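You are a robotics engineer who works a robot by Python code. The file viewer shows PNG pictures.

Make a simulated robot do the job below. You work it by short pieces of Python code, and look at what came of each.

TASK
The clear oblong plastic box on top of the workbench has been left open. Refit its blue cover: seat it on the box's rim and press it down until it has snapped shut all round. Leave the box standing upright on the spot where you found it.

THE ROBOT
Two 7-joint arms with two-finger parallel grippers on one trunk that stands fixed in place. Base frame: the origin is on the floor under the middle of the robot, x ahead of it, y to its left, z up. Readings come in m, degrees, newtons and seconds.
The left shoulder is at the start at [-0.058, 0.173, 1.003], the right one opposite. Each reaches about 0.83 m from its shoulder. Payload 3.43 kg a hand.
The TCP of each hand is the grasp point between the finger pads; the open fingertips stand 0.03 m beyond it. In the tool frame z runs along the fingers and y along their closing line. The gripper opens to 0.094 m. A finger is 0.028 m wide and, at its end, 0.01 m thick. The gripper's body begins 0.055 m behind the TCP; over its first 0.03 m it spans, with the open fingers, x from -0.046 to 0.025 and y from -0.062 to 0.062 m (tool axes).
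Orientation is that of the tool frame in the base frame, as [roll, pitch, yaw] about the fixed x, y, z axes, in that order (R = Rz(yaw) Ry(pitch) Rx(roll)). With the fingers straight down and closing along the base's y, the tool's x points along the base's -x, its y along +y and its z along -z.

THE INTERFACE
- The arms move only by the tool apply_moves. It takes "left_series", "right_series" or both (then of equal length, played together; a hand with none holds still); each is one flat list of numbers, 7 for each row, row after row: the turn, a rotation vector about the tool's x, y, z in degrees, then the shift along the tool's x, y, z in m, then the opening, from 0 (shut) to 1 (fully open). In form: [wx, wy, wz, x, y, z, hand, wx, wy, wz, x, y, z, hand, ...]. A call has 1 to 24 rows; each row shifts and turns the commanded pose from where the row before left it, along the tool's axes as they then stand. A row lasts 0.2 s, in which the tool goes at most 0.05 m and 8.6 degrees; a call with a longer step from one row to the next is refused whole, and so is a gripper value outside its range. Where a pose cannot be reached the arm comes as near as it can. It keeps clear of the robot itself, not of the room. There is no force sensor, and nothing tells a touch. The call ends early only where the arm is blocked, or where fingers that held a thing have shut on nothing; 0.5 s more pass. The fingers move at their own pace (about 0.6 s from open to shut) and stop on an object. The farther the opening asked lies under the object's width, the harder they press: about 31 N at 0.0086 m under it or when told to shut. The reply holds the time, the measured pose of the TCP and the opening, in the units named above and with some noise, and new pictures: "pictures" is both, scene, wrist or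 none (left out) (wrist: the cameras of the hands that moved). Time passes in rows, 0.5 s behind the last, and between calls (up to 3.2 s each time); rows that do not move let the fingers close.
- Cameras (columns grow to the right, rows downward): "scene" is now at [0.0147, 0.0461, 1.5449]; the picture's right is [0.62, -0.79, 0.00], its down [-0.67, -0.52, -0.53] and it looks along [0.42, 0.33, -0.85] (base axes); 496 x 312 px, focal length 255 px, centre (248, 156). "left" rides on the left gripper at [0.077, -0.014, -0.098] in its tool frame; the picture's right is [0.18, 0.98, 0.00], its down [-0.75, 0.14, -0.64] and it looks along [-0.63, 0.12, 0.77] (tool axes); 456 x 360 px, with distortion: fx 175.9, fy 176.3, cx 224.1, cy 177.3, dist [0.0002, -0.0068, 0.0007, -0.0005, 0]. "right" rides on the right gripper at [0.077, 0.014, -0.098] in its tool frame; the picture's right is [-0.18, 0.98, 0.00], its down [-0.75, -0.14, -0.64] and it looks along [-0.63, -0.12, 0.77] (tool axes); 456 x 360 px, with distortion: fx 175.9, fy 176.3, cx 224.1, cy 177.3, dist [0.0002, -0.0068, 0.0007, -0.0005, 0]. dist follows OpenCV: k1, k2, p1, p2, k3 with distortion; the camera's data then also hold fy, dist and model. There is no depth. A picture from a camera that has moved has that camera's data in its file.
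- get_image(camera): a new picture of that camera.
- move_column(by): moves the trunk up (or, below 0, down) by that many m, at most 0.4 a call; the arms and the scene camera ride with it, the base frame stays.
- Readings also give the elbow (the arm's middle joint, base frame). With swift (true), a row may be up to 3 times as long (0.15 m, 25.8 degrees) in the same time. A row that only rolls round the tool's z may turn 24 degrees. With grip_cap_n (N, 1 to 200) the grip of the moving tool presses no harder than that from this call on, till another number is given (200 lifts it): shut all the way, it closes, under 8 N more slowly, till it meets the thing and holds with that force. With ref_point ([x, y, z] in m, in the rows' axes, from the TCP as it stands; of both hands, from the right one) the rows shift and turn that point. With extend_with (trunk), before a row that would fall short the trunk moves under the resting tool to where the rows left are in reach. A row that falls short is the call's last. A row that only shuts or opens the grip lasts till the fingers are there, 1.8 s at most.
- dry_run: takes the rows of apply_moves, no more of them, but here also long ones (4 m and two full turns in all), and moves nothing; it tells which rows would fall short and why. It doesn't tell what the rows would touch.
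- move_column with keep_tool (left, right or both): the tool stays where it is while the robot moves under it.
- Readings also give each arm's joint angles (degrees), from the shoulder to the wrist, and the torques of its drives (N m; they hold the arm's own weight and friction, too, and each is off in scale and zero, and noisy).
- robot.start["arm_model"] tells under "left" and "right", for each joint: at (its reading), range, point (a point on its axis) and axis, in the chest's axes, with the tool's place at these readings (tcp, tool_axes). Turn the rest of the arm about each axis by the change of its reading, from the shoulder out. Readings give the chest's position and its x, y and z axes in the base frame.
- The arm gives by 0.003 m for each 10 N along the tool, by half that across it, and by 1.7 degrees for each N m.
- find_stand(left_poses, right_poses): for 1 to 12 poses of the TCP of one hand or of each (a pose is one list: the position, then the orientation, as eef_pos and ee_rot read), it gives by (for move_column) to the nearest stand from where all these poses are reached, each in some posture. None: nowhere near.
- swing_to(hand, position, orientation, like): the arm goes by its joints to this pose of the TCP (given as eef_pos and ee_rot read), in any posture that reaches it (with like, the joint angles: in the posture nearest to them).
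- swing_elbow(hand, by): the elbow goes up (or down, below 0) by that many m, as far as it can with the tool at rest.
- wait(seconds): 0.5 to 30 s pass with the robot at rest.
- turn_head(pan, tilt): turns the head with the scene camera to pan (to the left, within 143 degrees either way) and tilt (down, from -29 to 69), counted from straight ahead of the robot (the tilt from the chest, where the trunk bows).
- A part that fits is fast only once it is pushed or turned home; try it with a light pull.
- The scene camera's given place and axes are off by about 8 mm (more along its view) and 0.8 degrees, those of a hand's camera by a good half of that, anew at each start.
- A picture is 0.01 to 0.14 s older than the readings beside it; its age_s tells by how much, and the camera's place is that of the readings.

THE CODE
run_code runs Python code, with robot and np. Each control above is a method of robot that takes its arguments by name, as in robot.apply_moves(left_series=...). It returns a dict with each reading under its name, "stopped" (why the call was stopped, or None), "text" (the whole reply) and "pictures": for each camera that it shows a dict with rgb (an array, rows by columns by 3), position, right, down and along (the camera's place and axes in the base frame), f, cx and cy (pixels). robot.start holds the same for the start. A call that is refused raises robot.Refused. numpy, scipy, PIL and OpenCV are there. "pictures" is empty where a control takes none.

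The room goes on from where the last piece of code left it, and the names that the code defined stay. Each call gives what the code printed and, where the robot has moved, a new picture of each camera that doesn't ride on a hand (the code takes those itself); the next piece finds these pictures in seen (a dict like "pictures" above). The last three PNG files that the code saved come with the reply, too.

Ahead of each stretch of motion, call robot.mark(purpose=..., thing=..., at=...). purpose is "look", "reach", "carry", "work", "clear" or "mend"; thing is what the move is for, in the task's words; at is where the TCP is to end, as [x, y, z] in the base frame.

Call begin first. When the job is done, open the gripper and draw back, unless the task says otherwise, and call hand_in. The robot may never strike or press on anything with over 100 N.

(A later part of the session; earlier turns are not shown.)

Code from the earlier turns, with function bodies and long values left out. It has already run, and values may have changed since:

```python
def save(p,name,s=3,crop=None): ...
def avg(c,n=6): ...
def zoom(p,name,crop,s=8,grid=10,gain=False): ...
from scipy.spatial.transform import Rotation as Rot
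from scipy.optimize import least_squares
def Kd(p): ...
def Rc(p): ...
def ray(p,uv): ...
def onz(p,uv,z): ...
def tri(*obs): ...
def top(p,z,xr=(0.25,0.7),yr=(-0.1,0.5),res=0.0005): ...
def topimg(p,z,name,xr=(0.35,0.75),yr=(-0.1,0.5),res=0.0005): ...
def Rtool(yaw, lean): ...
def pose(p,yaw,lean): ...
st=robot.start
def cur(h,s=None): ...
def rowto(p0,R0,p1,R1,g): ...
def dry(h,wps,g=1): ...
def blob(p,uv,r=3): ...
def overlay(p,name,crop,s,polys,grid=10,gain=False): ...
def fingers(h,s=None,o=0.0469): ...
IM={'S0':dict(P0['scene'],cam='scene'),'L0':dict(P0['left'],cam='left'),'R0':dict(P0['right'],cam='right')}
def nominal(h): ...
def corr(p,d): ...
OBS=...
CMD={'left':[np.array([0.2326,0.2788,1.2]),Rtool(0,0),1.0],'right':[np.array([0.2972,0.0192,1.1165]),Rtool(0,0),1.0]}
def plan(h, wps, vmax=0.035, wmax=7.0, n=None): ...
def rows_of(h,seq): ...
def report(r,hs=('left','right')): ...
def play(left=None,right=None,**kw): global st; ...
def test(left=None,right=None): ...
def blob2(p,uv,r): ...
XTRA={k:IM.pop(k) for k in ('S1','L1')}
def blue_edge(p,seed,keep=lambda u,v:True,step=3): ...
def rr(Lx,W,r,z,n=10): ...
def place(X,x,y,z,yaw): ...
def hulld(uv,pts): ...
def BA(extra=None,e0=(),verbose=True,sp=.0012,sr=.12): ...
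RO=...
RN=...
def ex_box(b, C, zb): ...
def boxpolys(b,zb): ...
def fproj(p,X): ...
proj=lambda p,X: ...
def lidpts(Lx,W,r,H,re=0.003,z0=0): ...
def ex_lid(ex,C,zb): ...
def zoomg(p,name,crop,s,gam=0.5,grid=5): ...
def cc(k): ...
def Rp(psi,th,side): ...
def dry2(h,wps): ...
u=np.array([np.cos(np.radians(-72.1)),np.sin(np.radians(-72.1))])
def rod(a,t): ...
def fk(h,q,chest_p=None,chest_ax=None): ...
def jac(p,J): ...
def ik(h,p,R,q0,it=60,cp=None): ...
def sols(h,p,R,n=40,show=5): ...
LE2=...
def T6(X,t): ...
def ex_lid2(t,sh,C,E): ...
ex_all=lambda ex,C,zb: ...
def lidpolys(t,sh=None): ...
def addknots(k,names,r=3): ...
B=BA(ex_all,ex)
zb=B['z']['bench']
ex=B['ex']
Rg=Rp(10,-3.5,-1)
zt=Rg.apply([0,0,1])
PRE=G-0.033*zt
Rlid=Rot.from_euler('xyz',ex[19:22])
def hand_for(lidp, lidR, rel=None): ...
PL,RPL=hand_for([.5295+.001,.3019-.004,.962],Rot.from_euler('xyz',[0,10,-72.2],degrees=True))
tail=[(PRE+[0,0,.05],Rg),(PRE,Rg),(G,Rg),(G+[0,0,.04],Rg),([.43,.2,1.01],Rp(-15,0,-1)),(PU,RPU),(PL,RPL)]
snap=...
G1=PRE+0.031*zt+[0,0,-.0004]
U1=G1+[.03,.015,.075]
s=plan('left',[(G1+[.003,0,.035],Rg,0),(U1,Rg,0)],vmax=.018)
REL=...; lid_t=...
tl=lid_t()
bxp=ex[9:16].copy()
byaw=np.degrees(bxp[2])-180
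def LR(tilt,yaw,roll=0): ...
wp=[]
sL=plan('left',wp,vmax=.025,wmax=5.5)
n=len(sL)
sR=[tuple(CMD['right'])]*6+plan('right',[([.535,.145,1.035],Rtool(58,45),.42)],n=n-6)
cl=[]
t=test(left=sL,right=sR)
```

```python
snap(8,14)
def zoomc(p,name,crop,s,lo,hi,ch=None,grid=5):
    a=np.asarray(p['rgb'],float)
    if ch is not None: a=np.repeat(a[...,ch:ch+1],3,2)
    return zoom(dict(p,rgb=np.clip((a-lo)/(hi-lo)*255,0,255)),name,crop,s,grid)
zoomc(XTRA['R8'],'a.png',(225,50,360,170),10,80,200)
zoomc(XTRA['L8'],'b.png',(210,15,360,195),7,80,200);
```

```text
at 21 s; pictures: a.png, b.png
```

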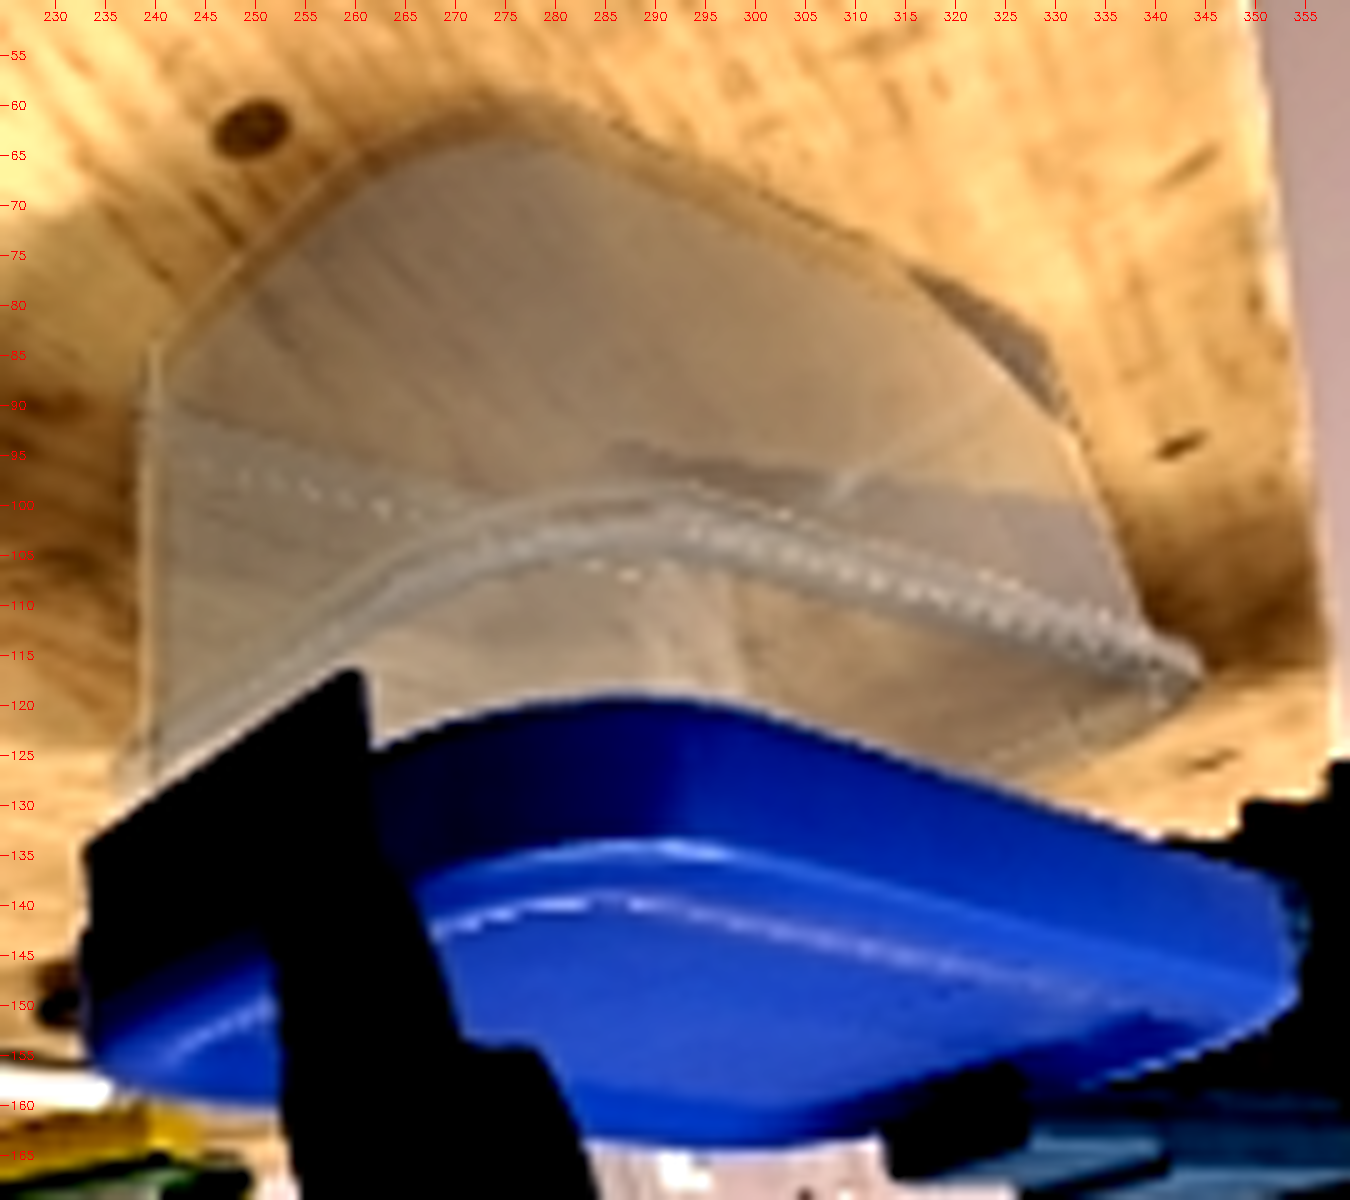

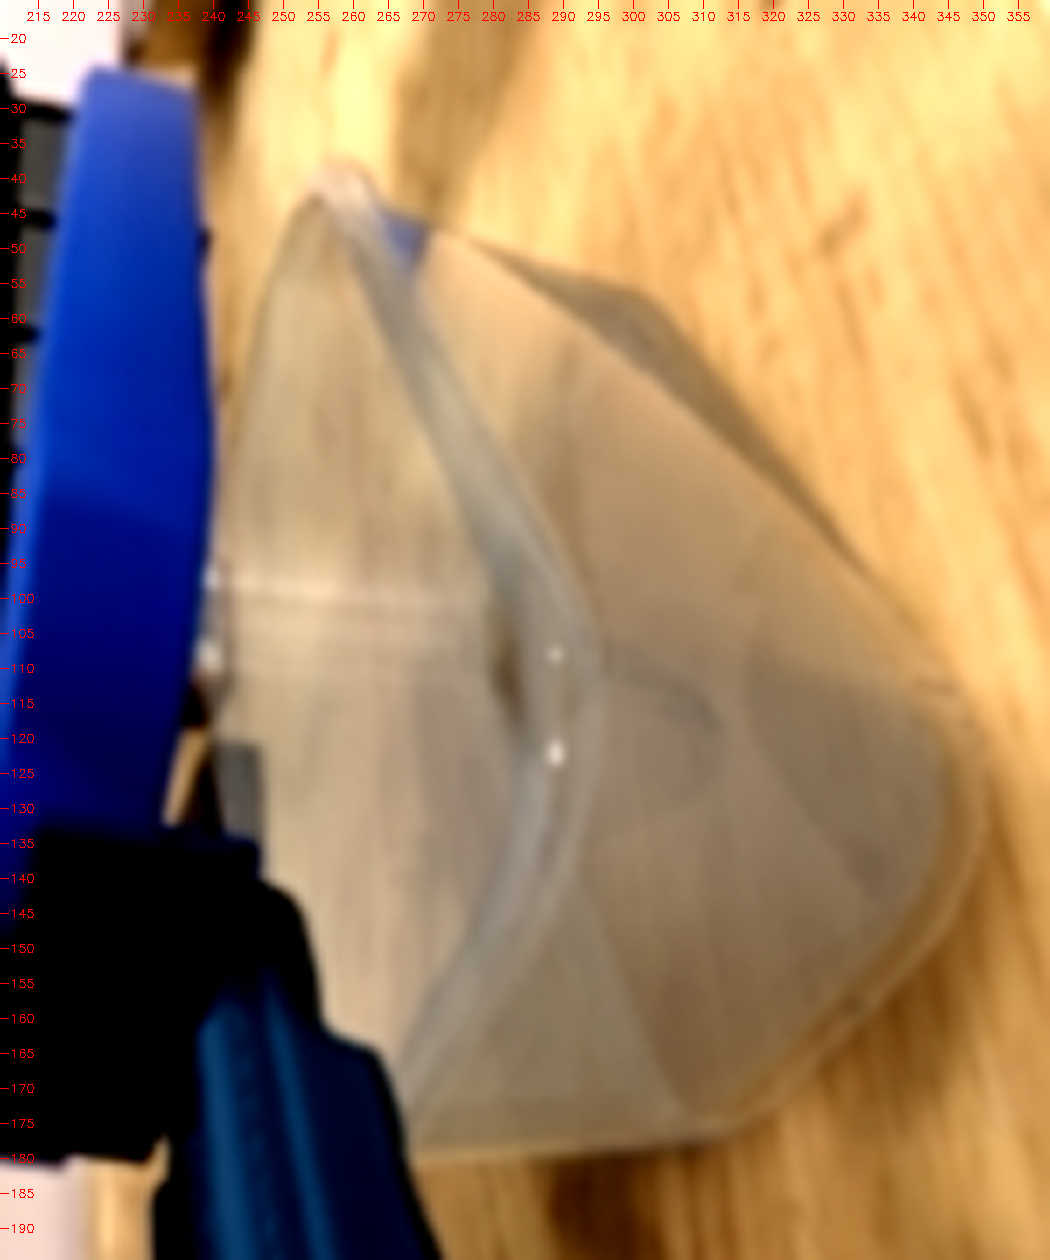

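```python
for k in ('L8','R8','S8'): IM[k]=XTRA.pop(k)
for k in ('L8','R8'): print(k,{n:fproj(cc(k),B['X'][n])[0].round(1) for n in ('k1','k2','k3','k4','k9','k10','k6')})
addknots('S8',['k1','k2','k3','s2','s4','s5','s6','s1','k6'])
OBS['k2'][1]['R8']=(249.6,62.4);OBS['k3'][1]['R8']=(342.5,94.2);OBS['k4'][1]['R8']=(343.5,66.2)
OBS['k1'][1]['R8']=blob2(IM['R8'],fproj(cc('R8'),B['X']['k1'])[0],7);OBS['k1'][1]['L8']=blob2(IM['L8'],(321,10),7);print(OBS['k1'])
RO['R8']=[(235.7,127),(237.3,123),(251.5,114.5),(264.5,104.5),(276.5,99.5),(289.5,97.8),(302.5,100.5),(323,106.7),(335.5,110.7),(343.5,114),(344.8,117),(341.5,121.7),(333.5,125.5),(326.5,128)]
RO['L8']=[(258.8,37.1),(262.6,40.2),(252.4,43.8),(247.4,55.9),(242.6,74.5),(272.4,60.9),(282.4,80.2),(292.4,98.1),(295.6,113.1),(294.5,128.8),(289.5,144.5),(278.1,161.6),(269.5,175.2)]
RI={'R8':[(262.5,111.7),(272.5,106.7),(282.5,104.8),(294.5,105.5),(309.5,109),(324.5,113.5),(336.5,117.3)],'L8':[(259.5,53.1),(268.1,69.5),(276.6,87.4),(283.1,104.5),(284.1,117.4),(281.6,134.5),(273.8,152.4),(265.9,165.9)]}
RB={'R8':[(238.3,118.5),(238,94.5),(239.7,84),(248.5,75),(259.5,65),(267.5,60.5),(275.5,58.7),(286.5,61.5),(302.5,69.5),(315.5,75.7),(327.5,81.7),(332,91.5),(338.5,109)],
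'L8':[(272.4,47.1),(289.5,52.8),(301.6,56.2),(315.2,73.1),(332.4,93.8),(345.9,110.9),(350.6,128.8),(345.2,147.4),(332.4,160.2),(316.6,175.6),(295.2,179.2),(270.9,180.9)],
'R1':[(455,40.5),(425,51),(398,62),(380,75.5),(368,93),(363.5,108),(371,132)],'R0':[(350,170),(375,161),(396,155),(410,162)],'S0':[(261,112),(266,118),(282,122.8),(297,126.8),(304,121.5)]}
LE3={'R8':np.array([(262,124.6),(271.5,121.1),(280.5,119.4),(289.5,118.9),(299.5,120.2),(314.5,125.1),(329.5,130.1),(337.5,132.8),(351.5,138),(354.2,147.5),(348.5,152.8),(337.5,157),(310.5,163.1),(299.5,164.5),(284.5,163.3),(249.5,160.1),(238.5,158.5),(233.3,154.5)]),
'L8':np.array([(222.6,24.2),(229.5,24.9),(237.1,27.4),(238.2,40.2),(239.5,61.6),(240.1,77.4),(239.1,94.5),(236.4,113.1),(232.8,130.2),(219.5,34.5),(215.5,60.2),(212.1,85.9),(215.2,180.6)]),
'S8':blue_edge(IM['S8'],(290,92),lambda u,v:u>272 or (v>96 and u>260),4)}
FL={'R8':[((1,-1),(260.3,116.2)),((1,1),(232.9,134.3))],'L8':[((-1,-1),(246.6,134.8)),((-1,1),(230.6,180.5))]}
def ex_box2(b,m,C,zb):
    # b: x,y,yaw,L,W,r,H ; m: flange thickness, inner inset, body inset top, inset bottom x, inset bottom y, bottom radius
    pl=lambda X:place(X,b[0],b[1],zb,b[2]); ins=lambda d,z:rr(b[3]-2*d,b[4]-2*d,b[5]-d,z)
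    X=pl(np.vstack([ins(0,b[6]-.0012),ins(.0012,b[6]),ins(0,b[6]-m[0])]))
    Y=pl(ins(.0012,b[6]-.0005));Z=pl(ins(m[1],b[6]));Wb=pl(np.vstack([ins(m[2],b[6]-.005),rr(b[3]-2*m[3],b[4]-2*m[4],m[5],0.001)]))
    return np.concatenate([hulld(fproj(C[k],M),np.array(D[k]))/s for M,D,s in ((X,RO,.6),(Y,RN,1.),(Z,RI,.6),(Wb,RB,.8)) for k in D])
def ex_flap(t,sh,f,C,F):
    return np.concatenate([(fproj(C[k],T6(np.array([[sx*(sh[0]/2+f[0]),sy*f[1],f[2]]]),t))[0]-o)/.7 for k in F for (sx,sy),o in F[k]])
F1={'R1':[((-1,-1),(176.6,52.9)),((-1,1),(243.1,37.3))]}
ex_all=lambda ex,C,zb:np.r_[ex_lid(ex[:9],C,zb),ex_box2(ex[9:16],ex[28:34],C,zb),ex_lid2(ex[16:22],ex[3:9],C,LE2),ex_lid2(ex[22:28],ex[3:9],C,LE3),ex_flap(ex[22:28],ex[3:9],ex[34:37],C,FL),ex_flap(np.r_[ex[:2],zb,0,0,ex[2]],ex[3:9],ex[34:37],C,F1),ex[36]/.0003,(ex[6]-.026)/.0005]
B=BA(ex_all,np.r_[ex[:22],lid_t(),.004,.005,.003,.01,.008,.018,.001,.025,0]);C=B['C'];zb=B['z']['bench'];ex=B['ex']
bxp=ex[9:16];byaw=np.degrees(bxp[2])-180;Rb=Rot.from_euler('z',byaw,degrees=True);pb=np.r_[bxp[:2],zb+bxp[6]]
def relbox(t): return (Rb.inv().apply(t[:3]-pb)*1e3).round(1),(Rb.inv()*Rot.from_euler('xyz',t[3:6])).as_euler('xyz',degrees=True).round(2)
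print('box',pb,byaw,'cover in box frame',relbox(ex[22:28]),'by kinematics',relbox(lid_t()))
pl=lidpolys(ex[22:28])+boxpolys(bxp,zb)
overlay(C['L8'],'a.png',(190,0,360,200),5,pl,grid=20);overlay(C['R8'],'b.png',(210,30,380,180),6,pl,grid=20);
```

```text
L8 {'k1': array([321. ,  11.6]), 'k2': array([290.8,  66.6]), 'k3': array([396.5, 205.6]), 'k4': array([370.3,  74.5]), 'k9': array([272.1, -11. ]), 'k10': array([256.9,  21.9]), 'k6': array([ 280.7, -110.1])}
R8 {'k1': array([304.2,  21.3]), 'k2': array([250.9,  60.8]), 'k3': array([343.6,  93.2]), 'k4': array([344.3,  65.2]), 'k9': array([ -94.7, -210.7]), 'k10': array([-176. ,  -81.3]), 'k6': array([-21182. , -21429.4])}
S8 k1 [297.9 137.6] [297.93 137.68] 58.5 0.83 True
S8 k2 [306.9 125.1] [306.77 125.07] 54.3 1.02 True
S8 k3 [244.9 109.9] [244.79 109.86] 44.2 -0.62 True
S8 s2 [238.5 153.5] [238.55 153.48] 59.4 0.59 True
S8 s4 [256.2 151.8] [256.26 151.73] 49.4 0.64 True
S8 s5 [260.2 185.4] [260.08 185.36] 53.9 0.64 True
S8 s6 [346.6 236.3] [346.45 236.33] 47.4 0.74 True
S8 s1 [209.8 148.8] [209.91 148.79] 35.5 0.75 True
S8 k6 [407.4 203.5] [407.52 203.56] 82.4 1.47 True
('bench', {'S0': (297.97, 137.56), 'L0': (184.03, 169.2), 'R1': (np.float64(393.82), np.float64(25.51)), 'R4': (292.2, 115), 'S4': (np.float64(297.94), np.float64(137.67)), 'S8': (np.float64(297.93), np.float64(137.68)), 'R8': (np.float64(302.62), np.float64(23.78)), 'L8': (np.float64(320.98), np.float64(11.12))})
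rms 0.5312754974243784 max 5.018289291544948 {'bench': np.float64(0.8996485837339672), 'shelf': np.float64(0.2437399583856863), 'floor': 0} sd 0.0008 g [ 0.0133 -0.0133  0.0283  0.0219 -0.0629  0.0395  0.0217]
scene [ 1.8  3.1 18.5] [ 0.07  0.06 -0.63] sd [1.8 1.9 2.5] [0.14 0.13 0.15]
left [ 1.9 -1.7  5. ] [-0.63  0.46 -0.01] sd [0.4 0.7 0.8] [0.15 0.13 0.11]
right [-4.5 -2.7  0.7] [0.03 0.31 0.08] sd [0.3 0.7 0.8] [0.11 0.12 0.09]
S0 [-0.1 -0.2  0. ] [-0.   -0.01  0.01] []
L0 [0.7 0.4 0.5] [ 0.01 -0.05 -0.  ] []
R0 [0.7 0.6 0.8] [-0.02 -0.05  0.05] []
R1 [-0.8  0.4 -0. ] [-0.01  0.03  0.06] []
R4 [-0.2 -0.9 -0.2] [ 0.04  0.05 -0.04] []
S4 [-0.  -0.  -0.4] [ 0.  0. -0.] []
L8 [ 0.6 -0.1 -0.3] [0.01 0.01 0.02] []
R8 [-1.  -0.4 -0.5] [ 0.02  0.07 -0.  ] []
S8 [0.2 0.1 0.1] [-0.01 -0.    0.01] []
extra [ 0.5513  0.0813 -0.0022  0.1686  0.0968  0.0309  0.0256  0.0011  0.0089  0.5308  0.3029  1.8835  0.1604  0.0897  0.0247  0.0599  0.4952  0.0837  0.8935
  0.0099 -0.0715 -0.0533  0.5314  0.2971  0.9775  0.0034  0.0906 -1.2362  0.0049  0.0043  0.0041  0.0096  0.0095  0.0211 -0.0003  0.025  -0.    ] 
sd [0.001  0.0007 0.0038 0.0011 0.0005 0.001  0.0004 0.0009 0.0004 0.0009 0.0008 0.0041 0.0009 0.0009 0.0012 0.0003 0.0009 0.0009 0.001  0.0066 0.0055 0.0112
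 0.0009 0.0009 0.0009 0.0066 0.003  0.0052 0.0004 0.0006 0.0006 0.0006 0.0005 0.0016 0.0006 0.0003 0.0003]
box [0.53084042 0.30293055 0.95958953] -72.08262953476485 cover in box frame (array([ 5.7, -1.3, 17.9]), array([0.19, 5.19, 1.25])) by kinematics (array([ 6.3, -1.9, 21.1]), array([0.16, 5.16, 0.25]))
at 21 s; pictures: a.png, b.png
```

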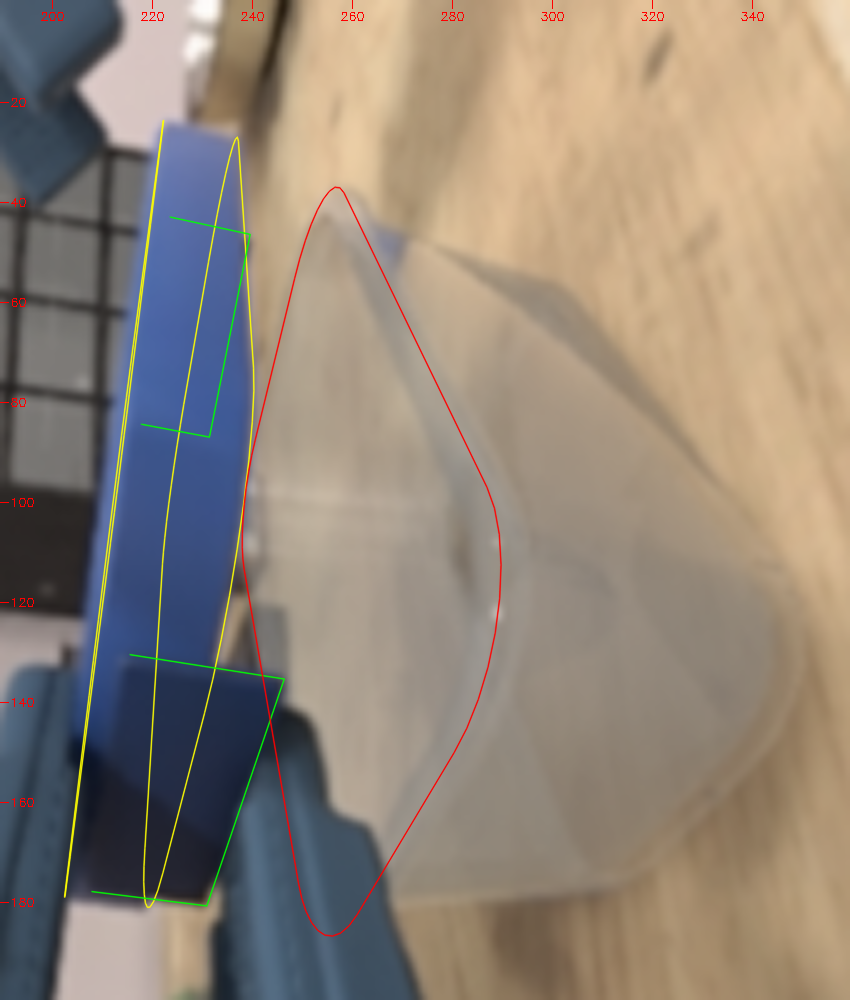

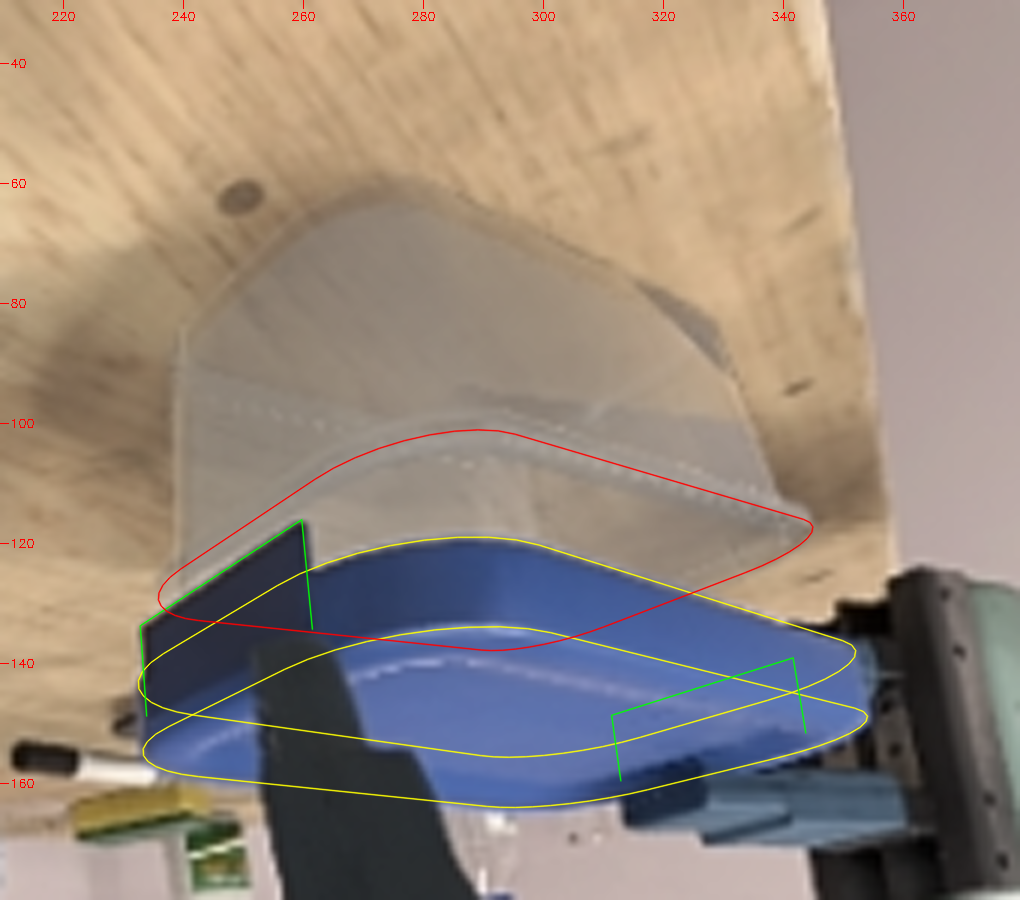

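```python
tm=ex[22:28].copy();Rm=Rot.from_euler('xyz',tm[3:])
RELC=(CMD['left'][1].inv().apply(tm[:3]-CMD['left'][0]),CMD['left'][1].inv()*Rm)
p,R=cur('left');REL=(R.inv().apply(tm[:3]-p),R.inv()*Rm)
def hb(x,y,z,th,yaw=0,roll=0,g=0):
    p,R=hand_for(pb+Rb.apply(np.array([x,y,z])*1e-3),Rb*LR(th,yaw,roll),RELC);return (p,R,g)
s=plan('left',[hb(4,0,10,9.3),hb(3.3,0,0.3,9.3)],vmax=.004,wmax=1.6)
t=test(left=s);print(len(s),t)
if 'every' in t:
    robot.mark(purpose='carry',thing='blue cover',at=[float(x) for x in s[-1][0]])
    r=play(left=s)
    snap(9,10)
    print(relbox(lid_t()))
    pl=lidpolys(lid_t())+boxpolys(bxp,zb)
    def c8(k): 
        p=XTRA[k];return corr(p,B['d'][p['cam']]+B['e'][k[0]+'8'])
    overlay(c8('L9'),'a.png',(190,0,360,200),6,pl,grid=10);overlay(c8('R9'),'b.png',(220,50,370,170),9,pl,grid=10);zoomc(XTRA['R9'],'c.png',(220,50,370,170),9,20,200)
```

```text
7 every row is in reach
t 22.9 stopped None chest [-0.0861, 0.0002, 1.008]
left [0.4999 0.3918 0.9902] [-99.2, 2.8, -150.6] open 0.0257 err mm [-1.   0.   0.5] deg [-0.  -0.1  0. ] 
  q [29.6, 50.1, -20.6, 42.1, -96.8, -99.0, 155.1] tau [-3.91, -19.12, 0.87, -5.34, 1.08, -0.53, -0.1] elbow [0.1851, 0.372, 1.0901]
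(array([ 1.1, -0.6, -0.7]), array([-0.12,  9.1 , -0.31]))
at 23 s; pictures: scene, a.png, b.png, c.png
```

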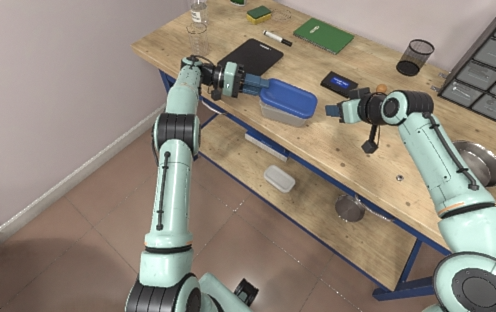

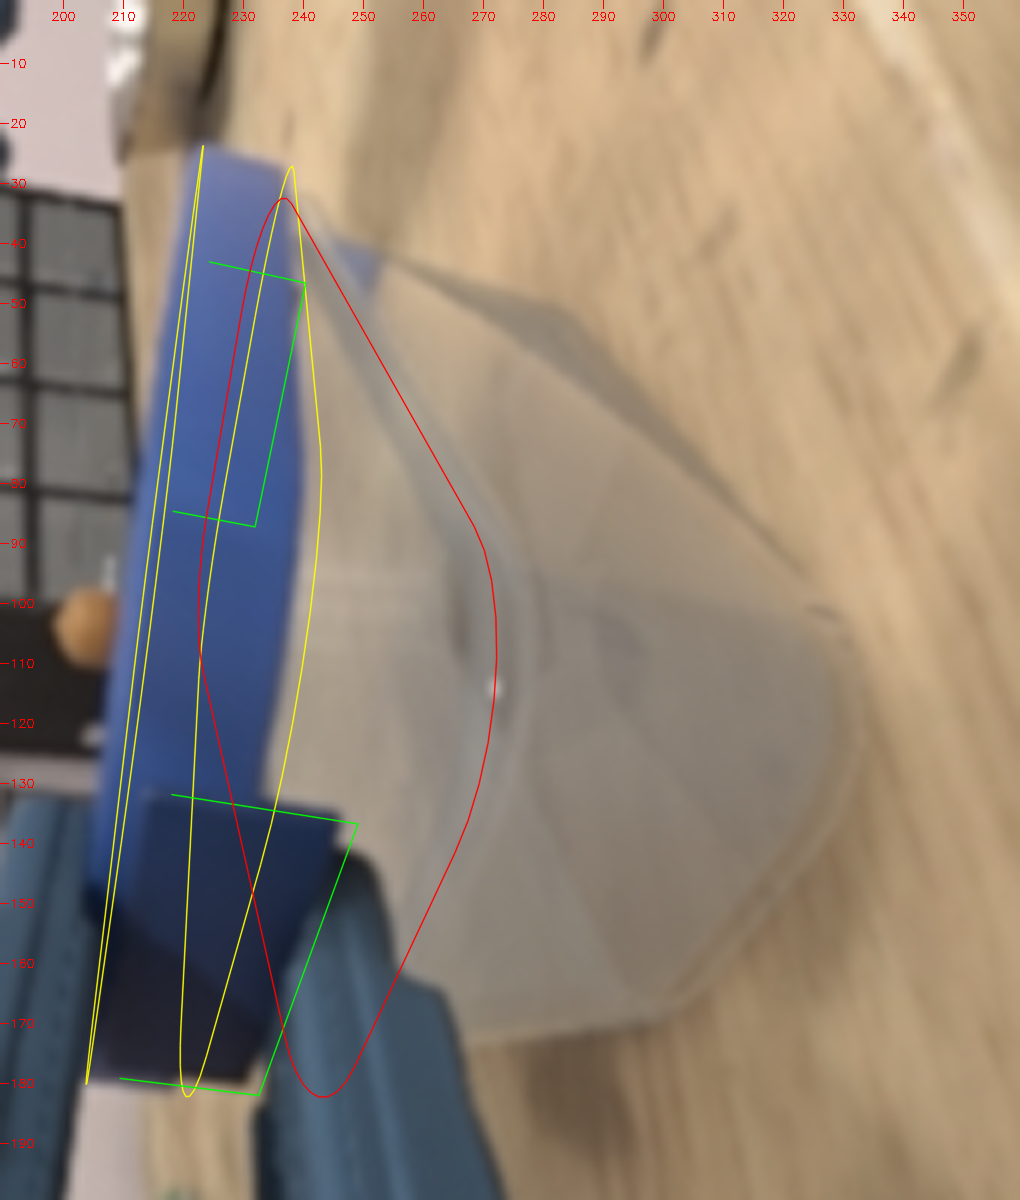

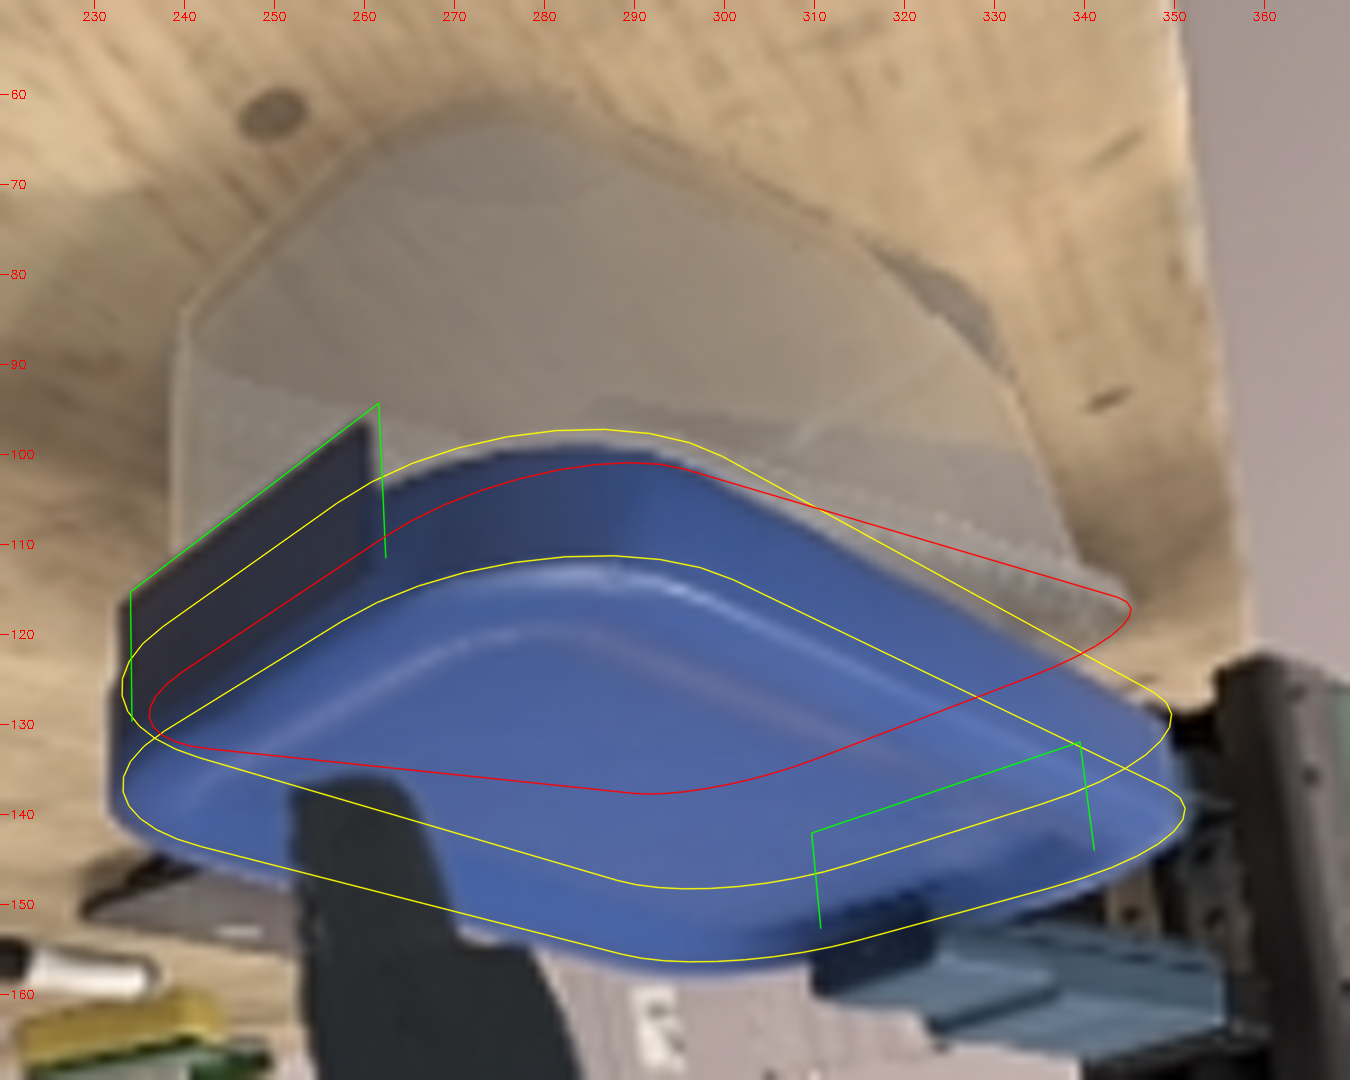

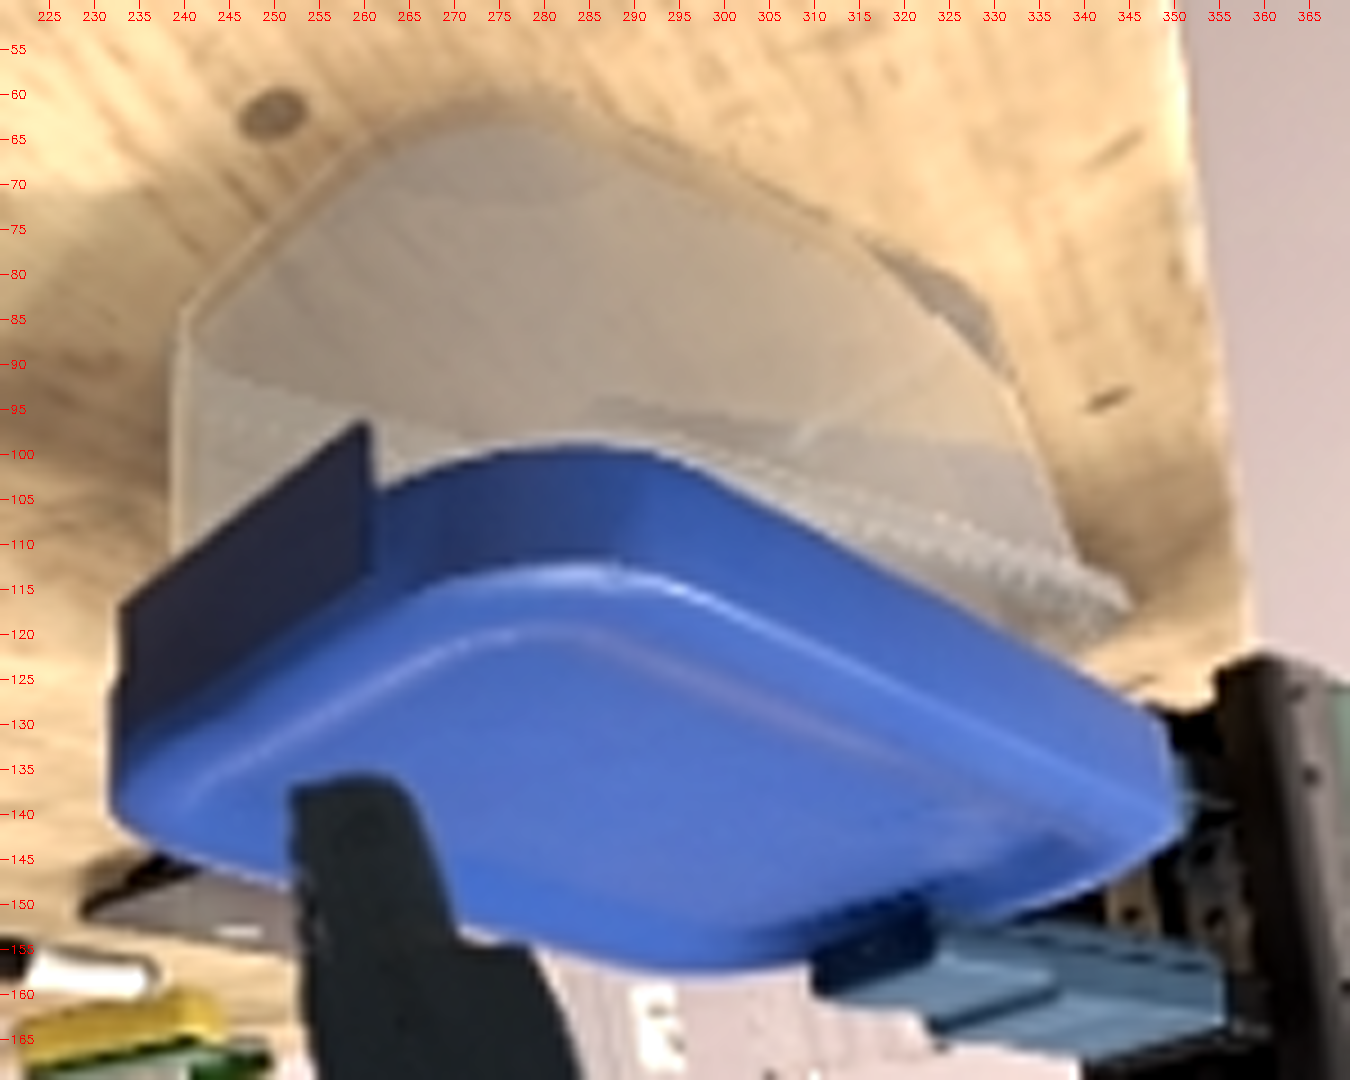

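```python
def lid_from_cam(k):
    c0=C['L8'];c1=c8(k);R=Rc(c1)@Rc(c0).T
    return np.r_[R@(tm[:3]-c0['position'])+c1['position'],(Rot.from_matrix(R)*Rm).as_euler('xyz')]
t9=lid_from_cam('L9');print('by left camera',relbox(t9))
z9=lambda L_:np.array(L_)/9+[219.5,49.5]
E={'R9':z9([(385,491),(480,456),(580,443),(680,458),(800,527),(950,607),(1080,680),(1163,730),(1181,820),(1120,877),(1020,917),(800,962),(680,975),(560,960),(260,885),(150,852),(111,810),(109,700)]),'L9':LE3['L8'],'S9':blue_edge(XTRA['S9'],(290,97),lambda u,v:u>272 or (v>99 and u>260),4)}
F={'R9':[((1,-1),z9((365,418))),((1,1),z9((118,606)))],'L9':FL['L8']}
Cs={k:c8(k) for k in E}
f=least_squares(lambda t:np.r_[ex_lid2(t,ex[3:9],Cs,E),ex_flap(t,ex[3:9],ex[34:37],Cs,F)],t9,loss='soft_l1',x_scale='jac');print('all',relbox(f.x),np.sqrt(np.mean(f.fun**2)))
E.pop('L9');F.pop('L9')
f=least_squares(lambda t:np.r_[ex_lid2(t,ex[3:9],Cs,E),ex_flap(t,ex[3:9],ex[34:37],Cs,F)],t9,loss='soft_l1',x_scale='jac');print('R+S',relbox(f.x),np.sqrt(np.mean(f.fun**2)))
print(XTRA['R9']['position'],IM['R8']['position'])
```

```text
by left camera (array([ 2.8, -0.3,  0.3]), array([-0.32,  9.32, -0.32]))
all (array([3.1, 0.1, 1. ]), array([ 0.25,  8.98, -0.14])) 0.576241740622344
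R+S (array([ 3.4, -0.1,  1.4]), array([-0.23,  9.16, -0.24])) 0.47919219979943606
[0.4589 0.0465 1.0493] [0.4587 0.0467 1.0493]
at 23 s; pictures: none, as the robot has not moved
```

```python
a=hb(2.2,0,1.4,10.2,yaw=.15)
back=Rb.apply([-np.cos(np.radians(5)),0,np.sin(np.radians(5))])
s=[a,a,(a[0],a[1],.345),(a[0]+.002*back,a[1],.345),(a[0]+.005*back,a[1],.345)]
robot.mark(purpose='clear',thing='blue cover',at=[float(x) for x in a[0]+.03*back])
r=play(left=s)
snap(10,8)
t10=lid_from_cam('L10')
pl=boxpolys(bxp,zb)
overlay(c8('L10'),'a.png',(190,0,360,200),6,pl,grid=10);overlay(c8('R10'),'b.png',(220,50,370,170),9,pl,grid=10);
```

```text
t 24.3 stopped None chest [-0.0861, 0.0002, 1.008]
left [0.4996 0.3968 0.9932] [-100.3, 3.1, -150.6] open 0.0329 err mm [ 0.6 -0.2  0.5] deg [ 0.2 -0.1 -0.1] 
  q [29.8, 50.0, -21.0, 41.0, -97.2, -99.3, 155.7] tau [-3.3, -18.15, 1.12, -5.69, 1.16, -0.56, -0.01] elbow [0.185, 0.3715, 1.0942]
at 24 s; pictures: scene, a.png, b.png
```

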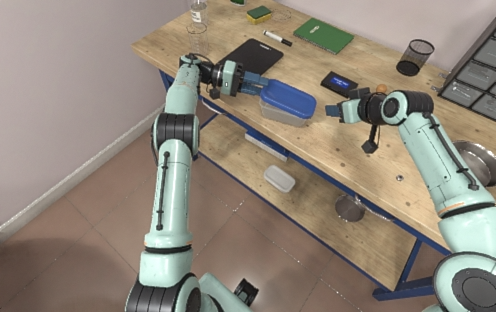

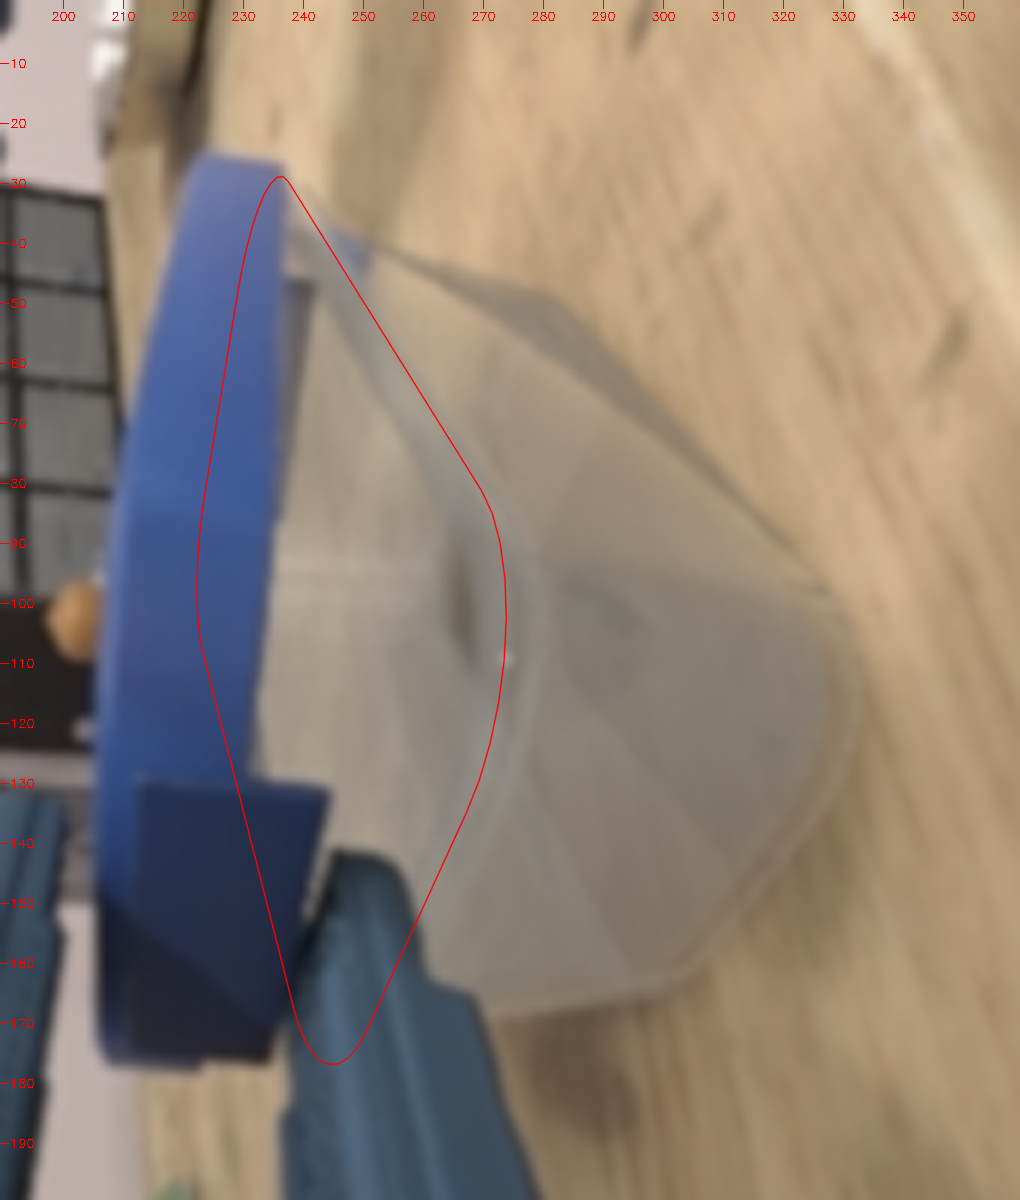

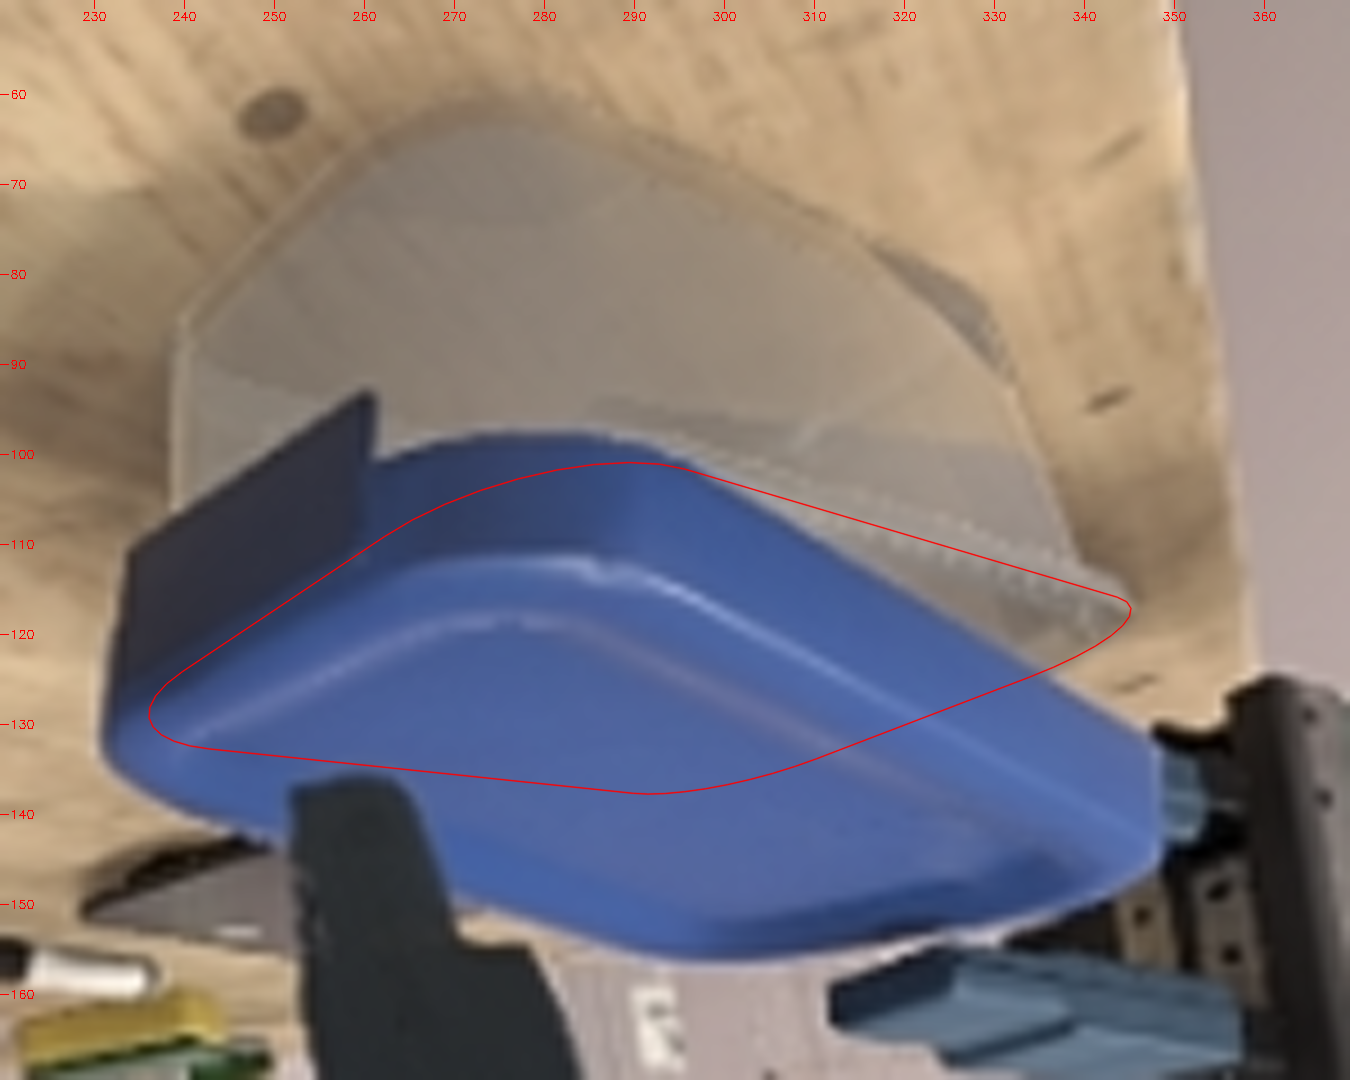

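```python
z6=lambda L_:np.array(L_)/6+[189.5,-.5]
E={'R10':z9([(378,461),(460,437),(550,430),(640,443),(720,478),(850,560),(1000,648),(1130,722),(1160,755),(1161,840),(1110,890),(1020,924),(800,958),(700,963),(580,945),(470,908),(250,836),(150,799),(101,745)]),
'L10':z6([(205,152),(250,157),(285,168),(286,270),(281,420),(272,580),(249,770),(180,220),(145,340),(112,500),(95,680),(93,800),(110,1068),(200,1072)]),'S10':blue_edge(XTRA['S10'],(290,97),lambda u,v:u>272 or (v>99 and u>260),4)}
F={'R10':[((1,-1),z9((372,387))),((1,1),z9((128,548)))],'L10':[((-1,-1),z6((331,788))),((-1,1),z6((272,1064)))]}
def fitlid(E,F,t0,Cs=None):
    Cs=Cs or {k:c8(k) for k in E}
    f=least_squares(lambda t:np.r_[ex_lid2(t,ex[3:9],Cs,E),ex_flap(t,ex[3:9],ex[34:37],Cs,F)],t0,loss='soft_l1',x_scale='jac');print('fit',relbox(f.x),np.sqrt(np.mean(f.fun**2)));return f.x
t10=fitlid(E,F,t9)
sk=Rb.inv().apply(T6(rr(ex[3],ex[4],ex[5],ex[8],4),t10)-pb)*1e3;print(sk.round(1))
zoomc(XTRA['R10'],'a.png',(250,80,330,125),14,40,200);zoomc(XTRA['L10'],'b.png',(210,15,270,100),12,40,200);
```

```text
fit (array([ 0.8,  0.9, -2.1]), array([-4.92, 11.68, -0.25])) 0.5111778873508345
[[ 84.9  18.7 -11.9]
 [ 80.6  34.1 -12.4]
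 [ 69.4  45.4 -11.1]
 [ 54.2  49.6  -8.3]
 [-50.4  50.   13.4]
 [-65.4  46.   16.8]
 [-76.4  34.8  20.1]
 [-80.2  19.4  22.2]
 [-79.8 -15.4  25.1]
 [-75.5 -30.9  25.6]
 [-64.3 -42.2  24.3]
 [-49.1 -46.4  21.5]
 [ 55.5 -46.8  -0.1]
 [ 70.6 -42.8  -3.6]
 [ 81.5 -31.5  -6.9]
 [ 85.4 -16.2  -9. ]
 [ 84.9  18.7 -11.9]]
at 24 s; pictures: a.png, b.png
```

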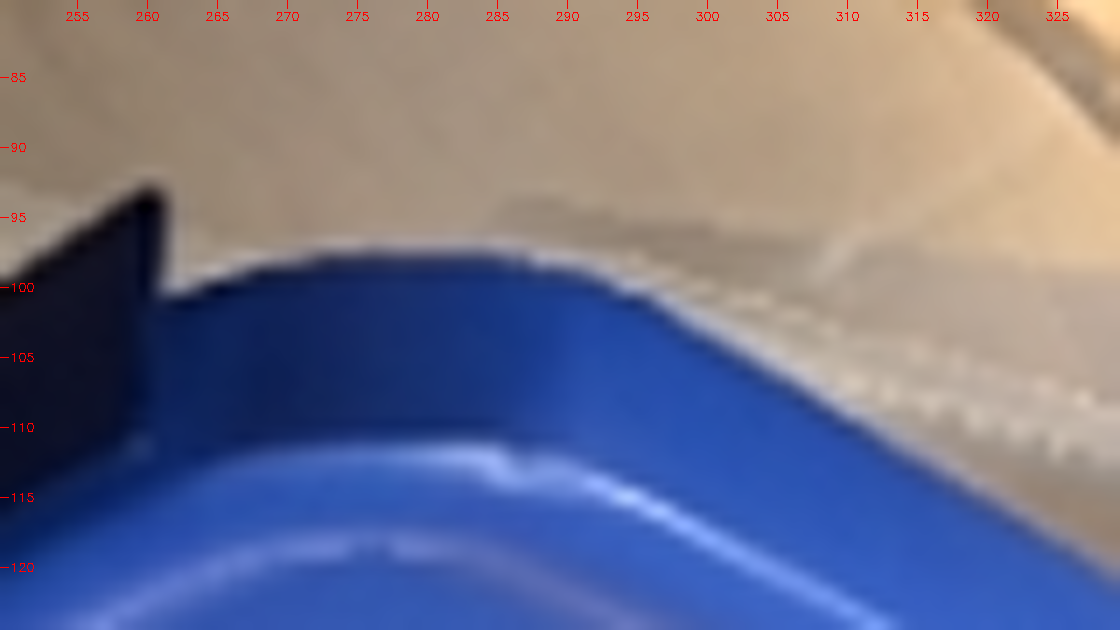

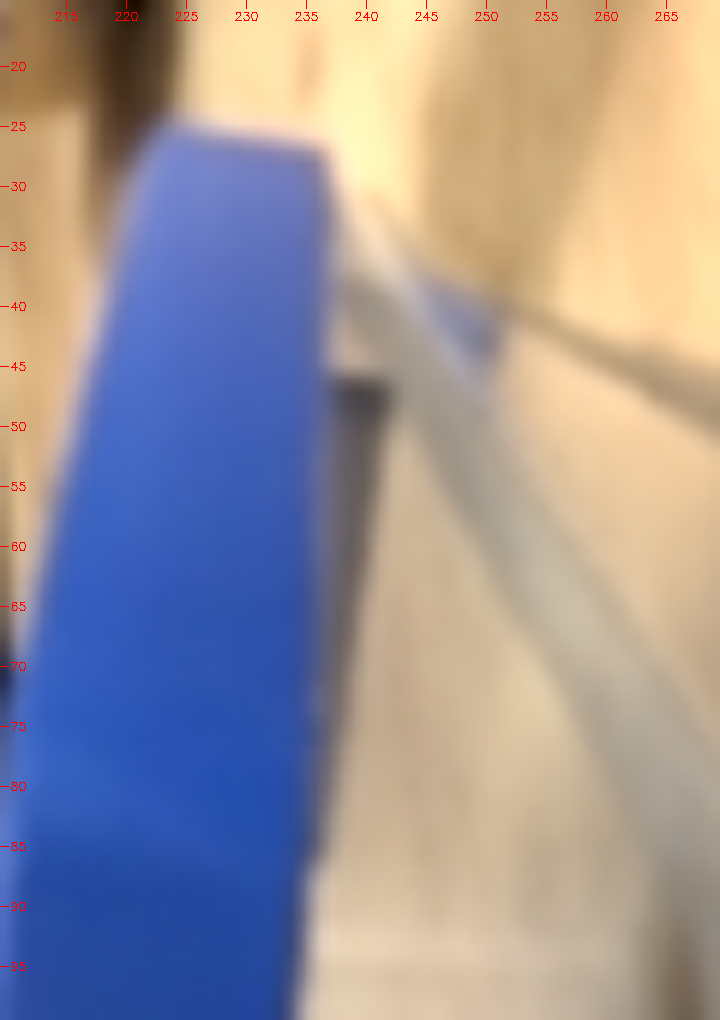

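```python
p0,R0,g=CMD['left'];sd=Rb.apply([0,-.002,0])
s=[(p0+sd,R0,g),(p0+sd+.001*back,R0,g)]+[(p0+sd+d*back,R0,g) for d in (.004,.007,.010,.013,.017,.024,.028)]
r=play(left=s)
snap(11,8)
overlay(c8('L11'),'a.png',(190,0,360,200),6,pl,grid=10);overlay(c8('R11'),'b.png',(220,50,370,170),9,pl,grid=10);
```

```text
t 26.5 stopped None chest [-0.0861, 0.0003, 1.008]
left [0.4898 0.4224 0.995 ] [-100.1, 3.1, -150.6] open 0.0329 err mm [ 1.3 -0.5 -0.2] deg [ 0.1 -0.2 -0.1] 
  q [34.3, 53.6, -20.4, 31.7, -95.8, -102.7, 160.1] tau [-3.24, -18.72, 1.01, -5.9, 1.15, -0.43, 0.0] elbow [0.177, 0.387, 1.0677]
at 27 s; pictures: scene, a.png, b.png
```

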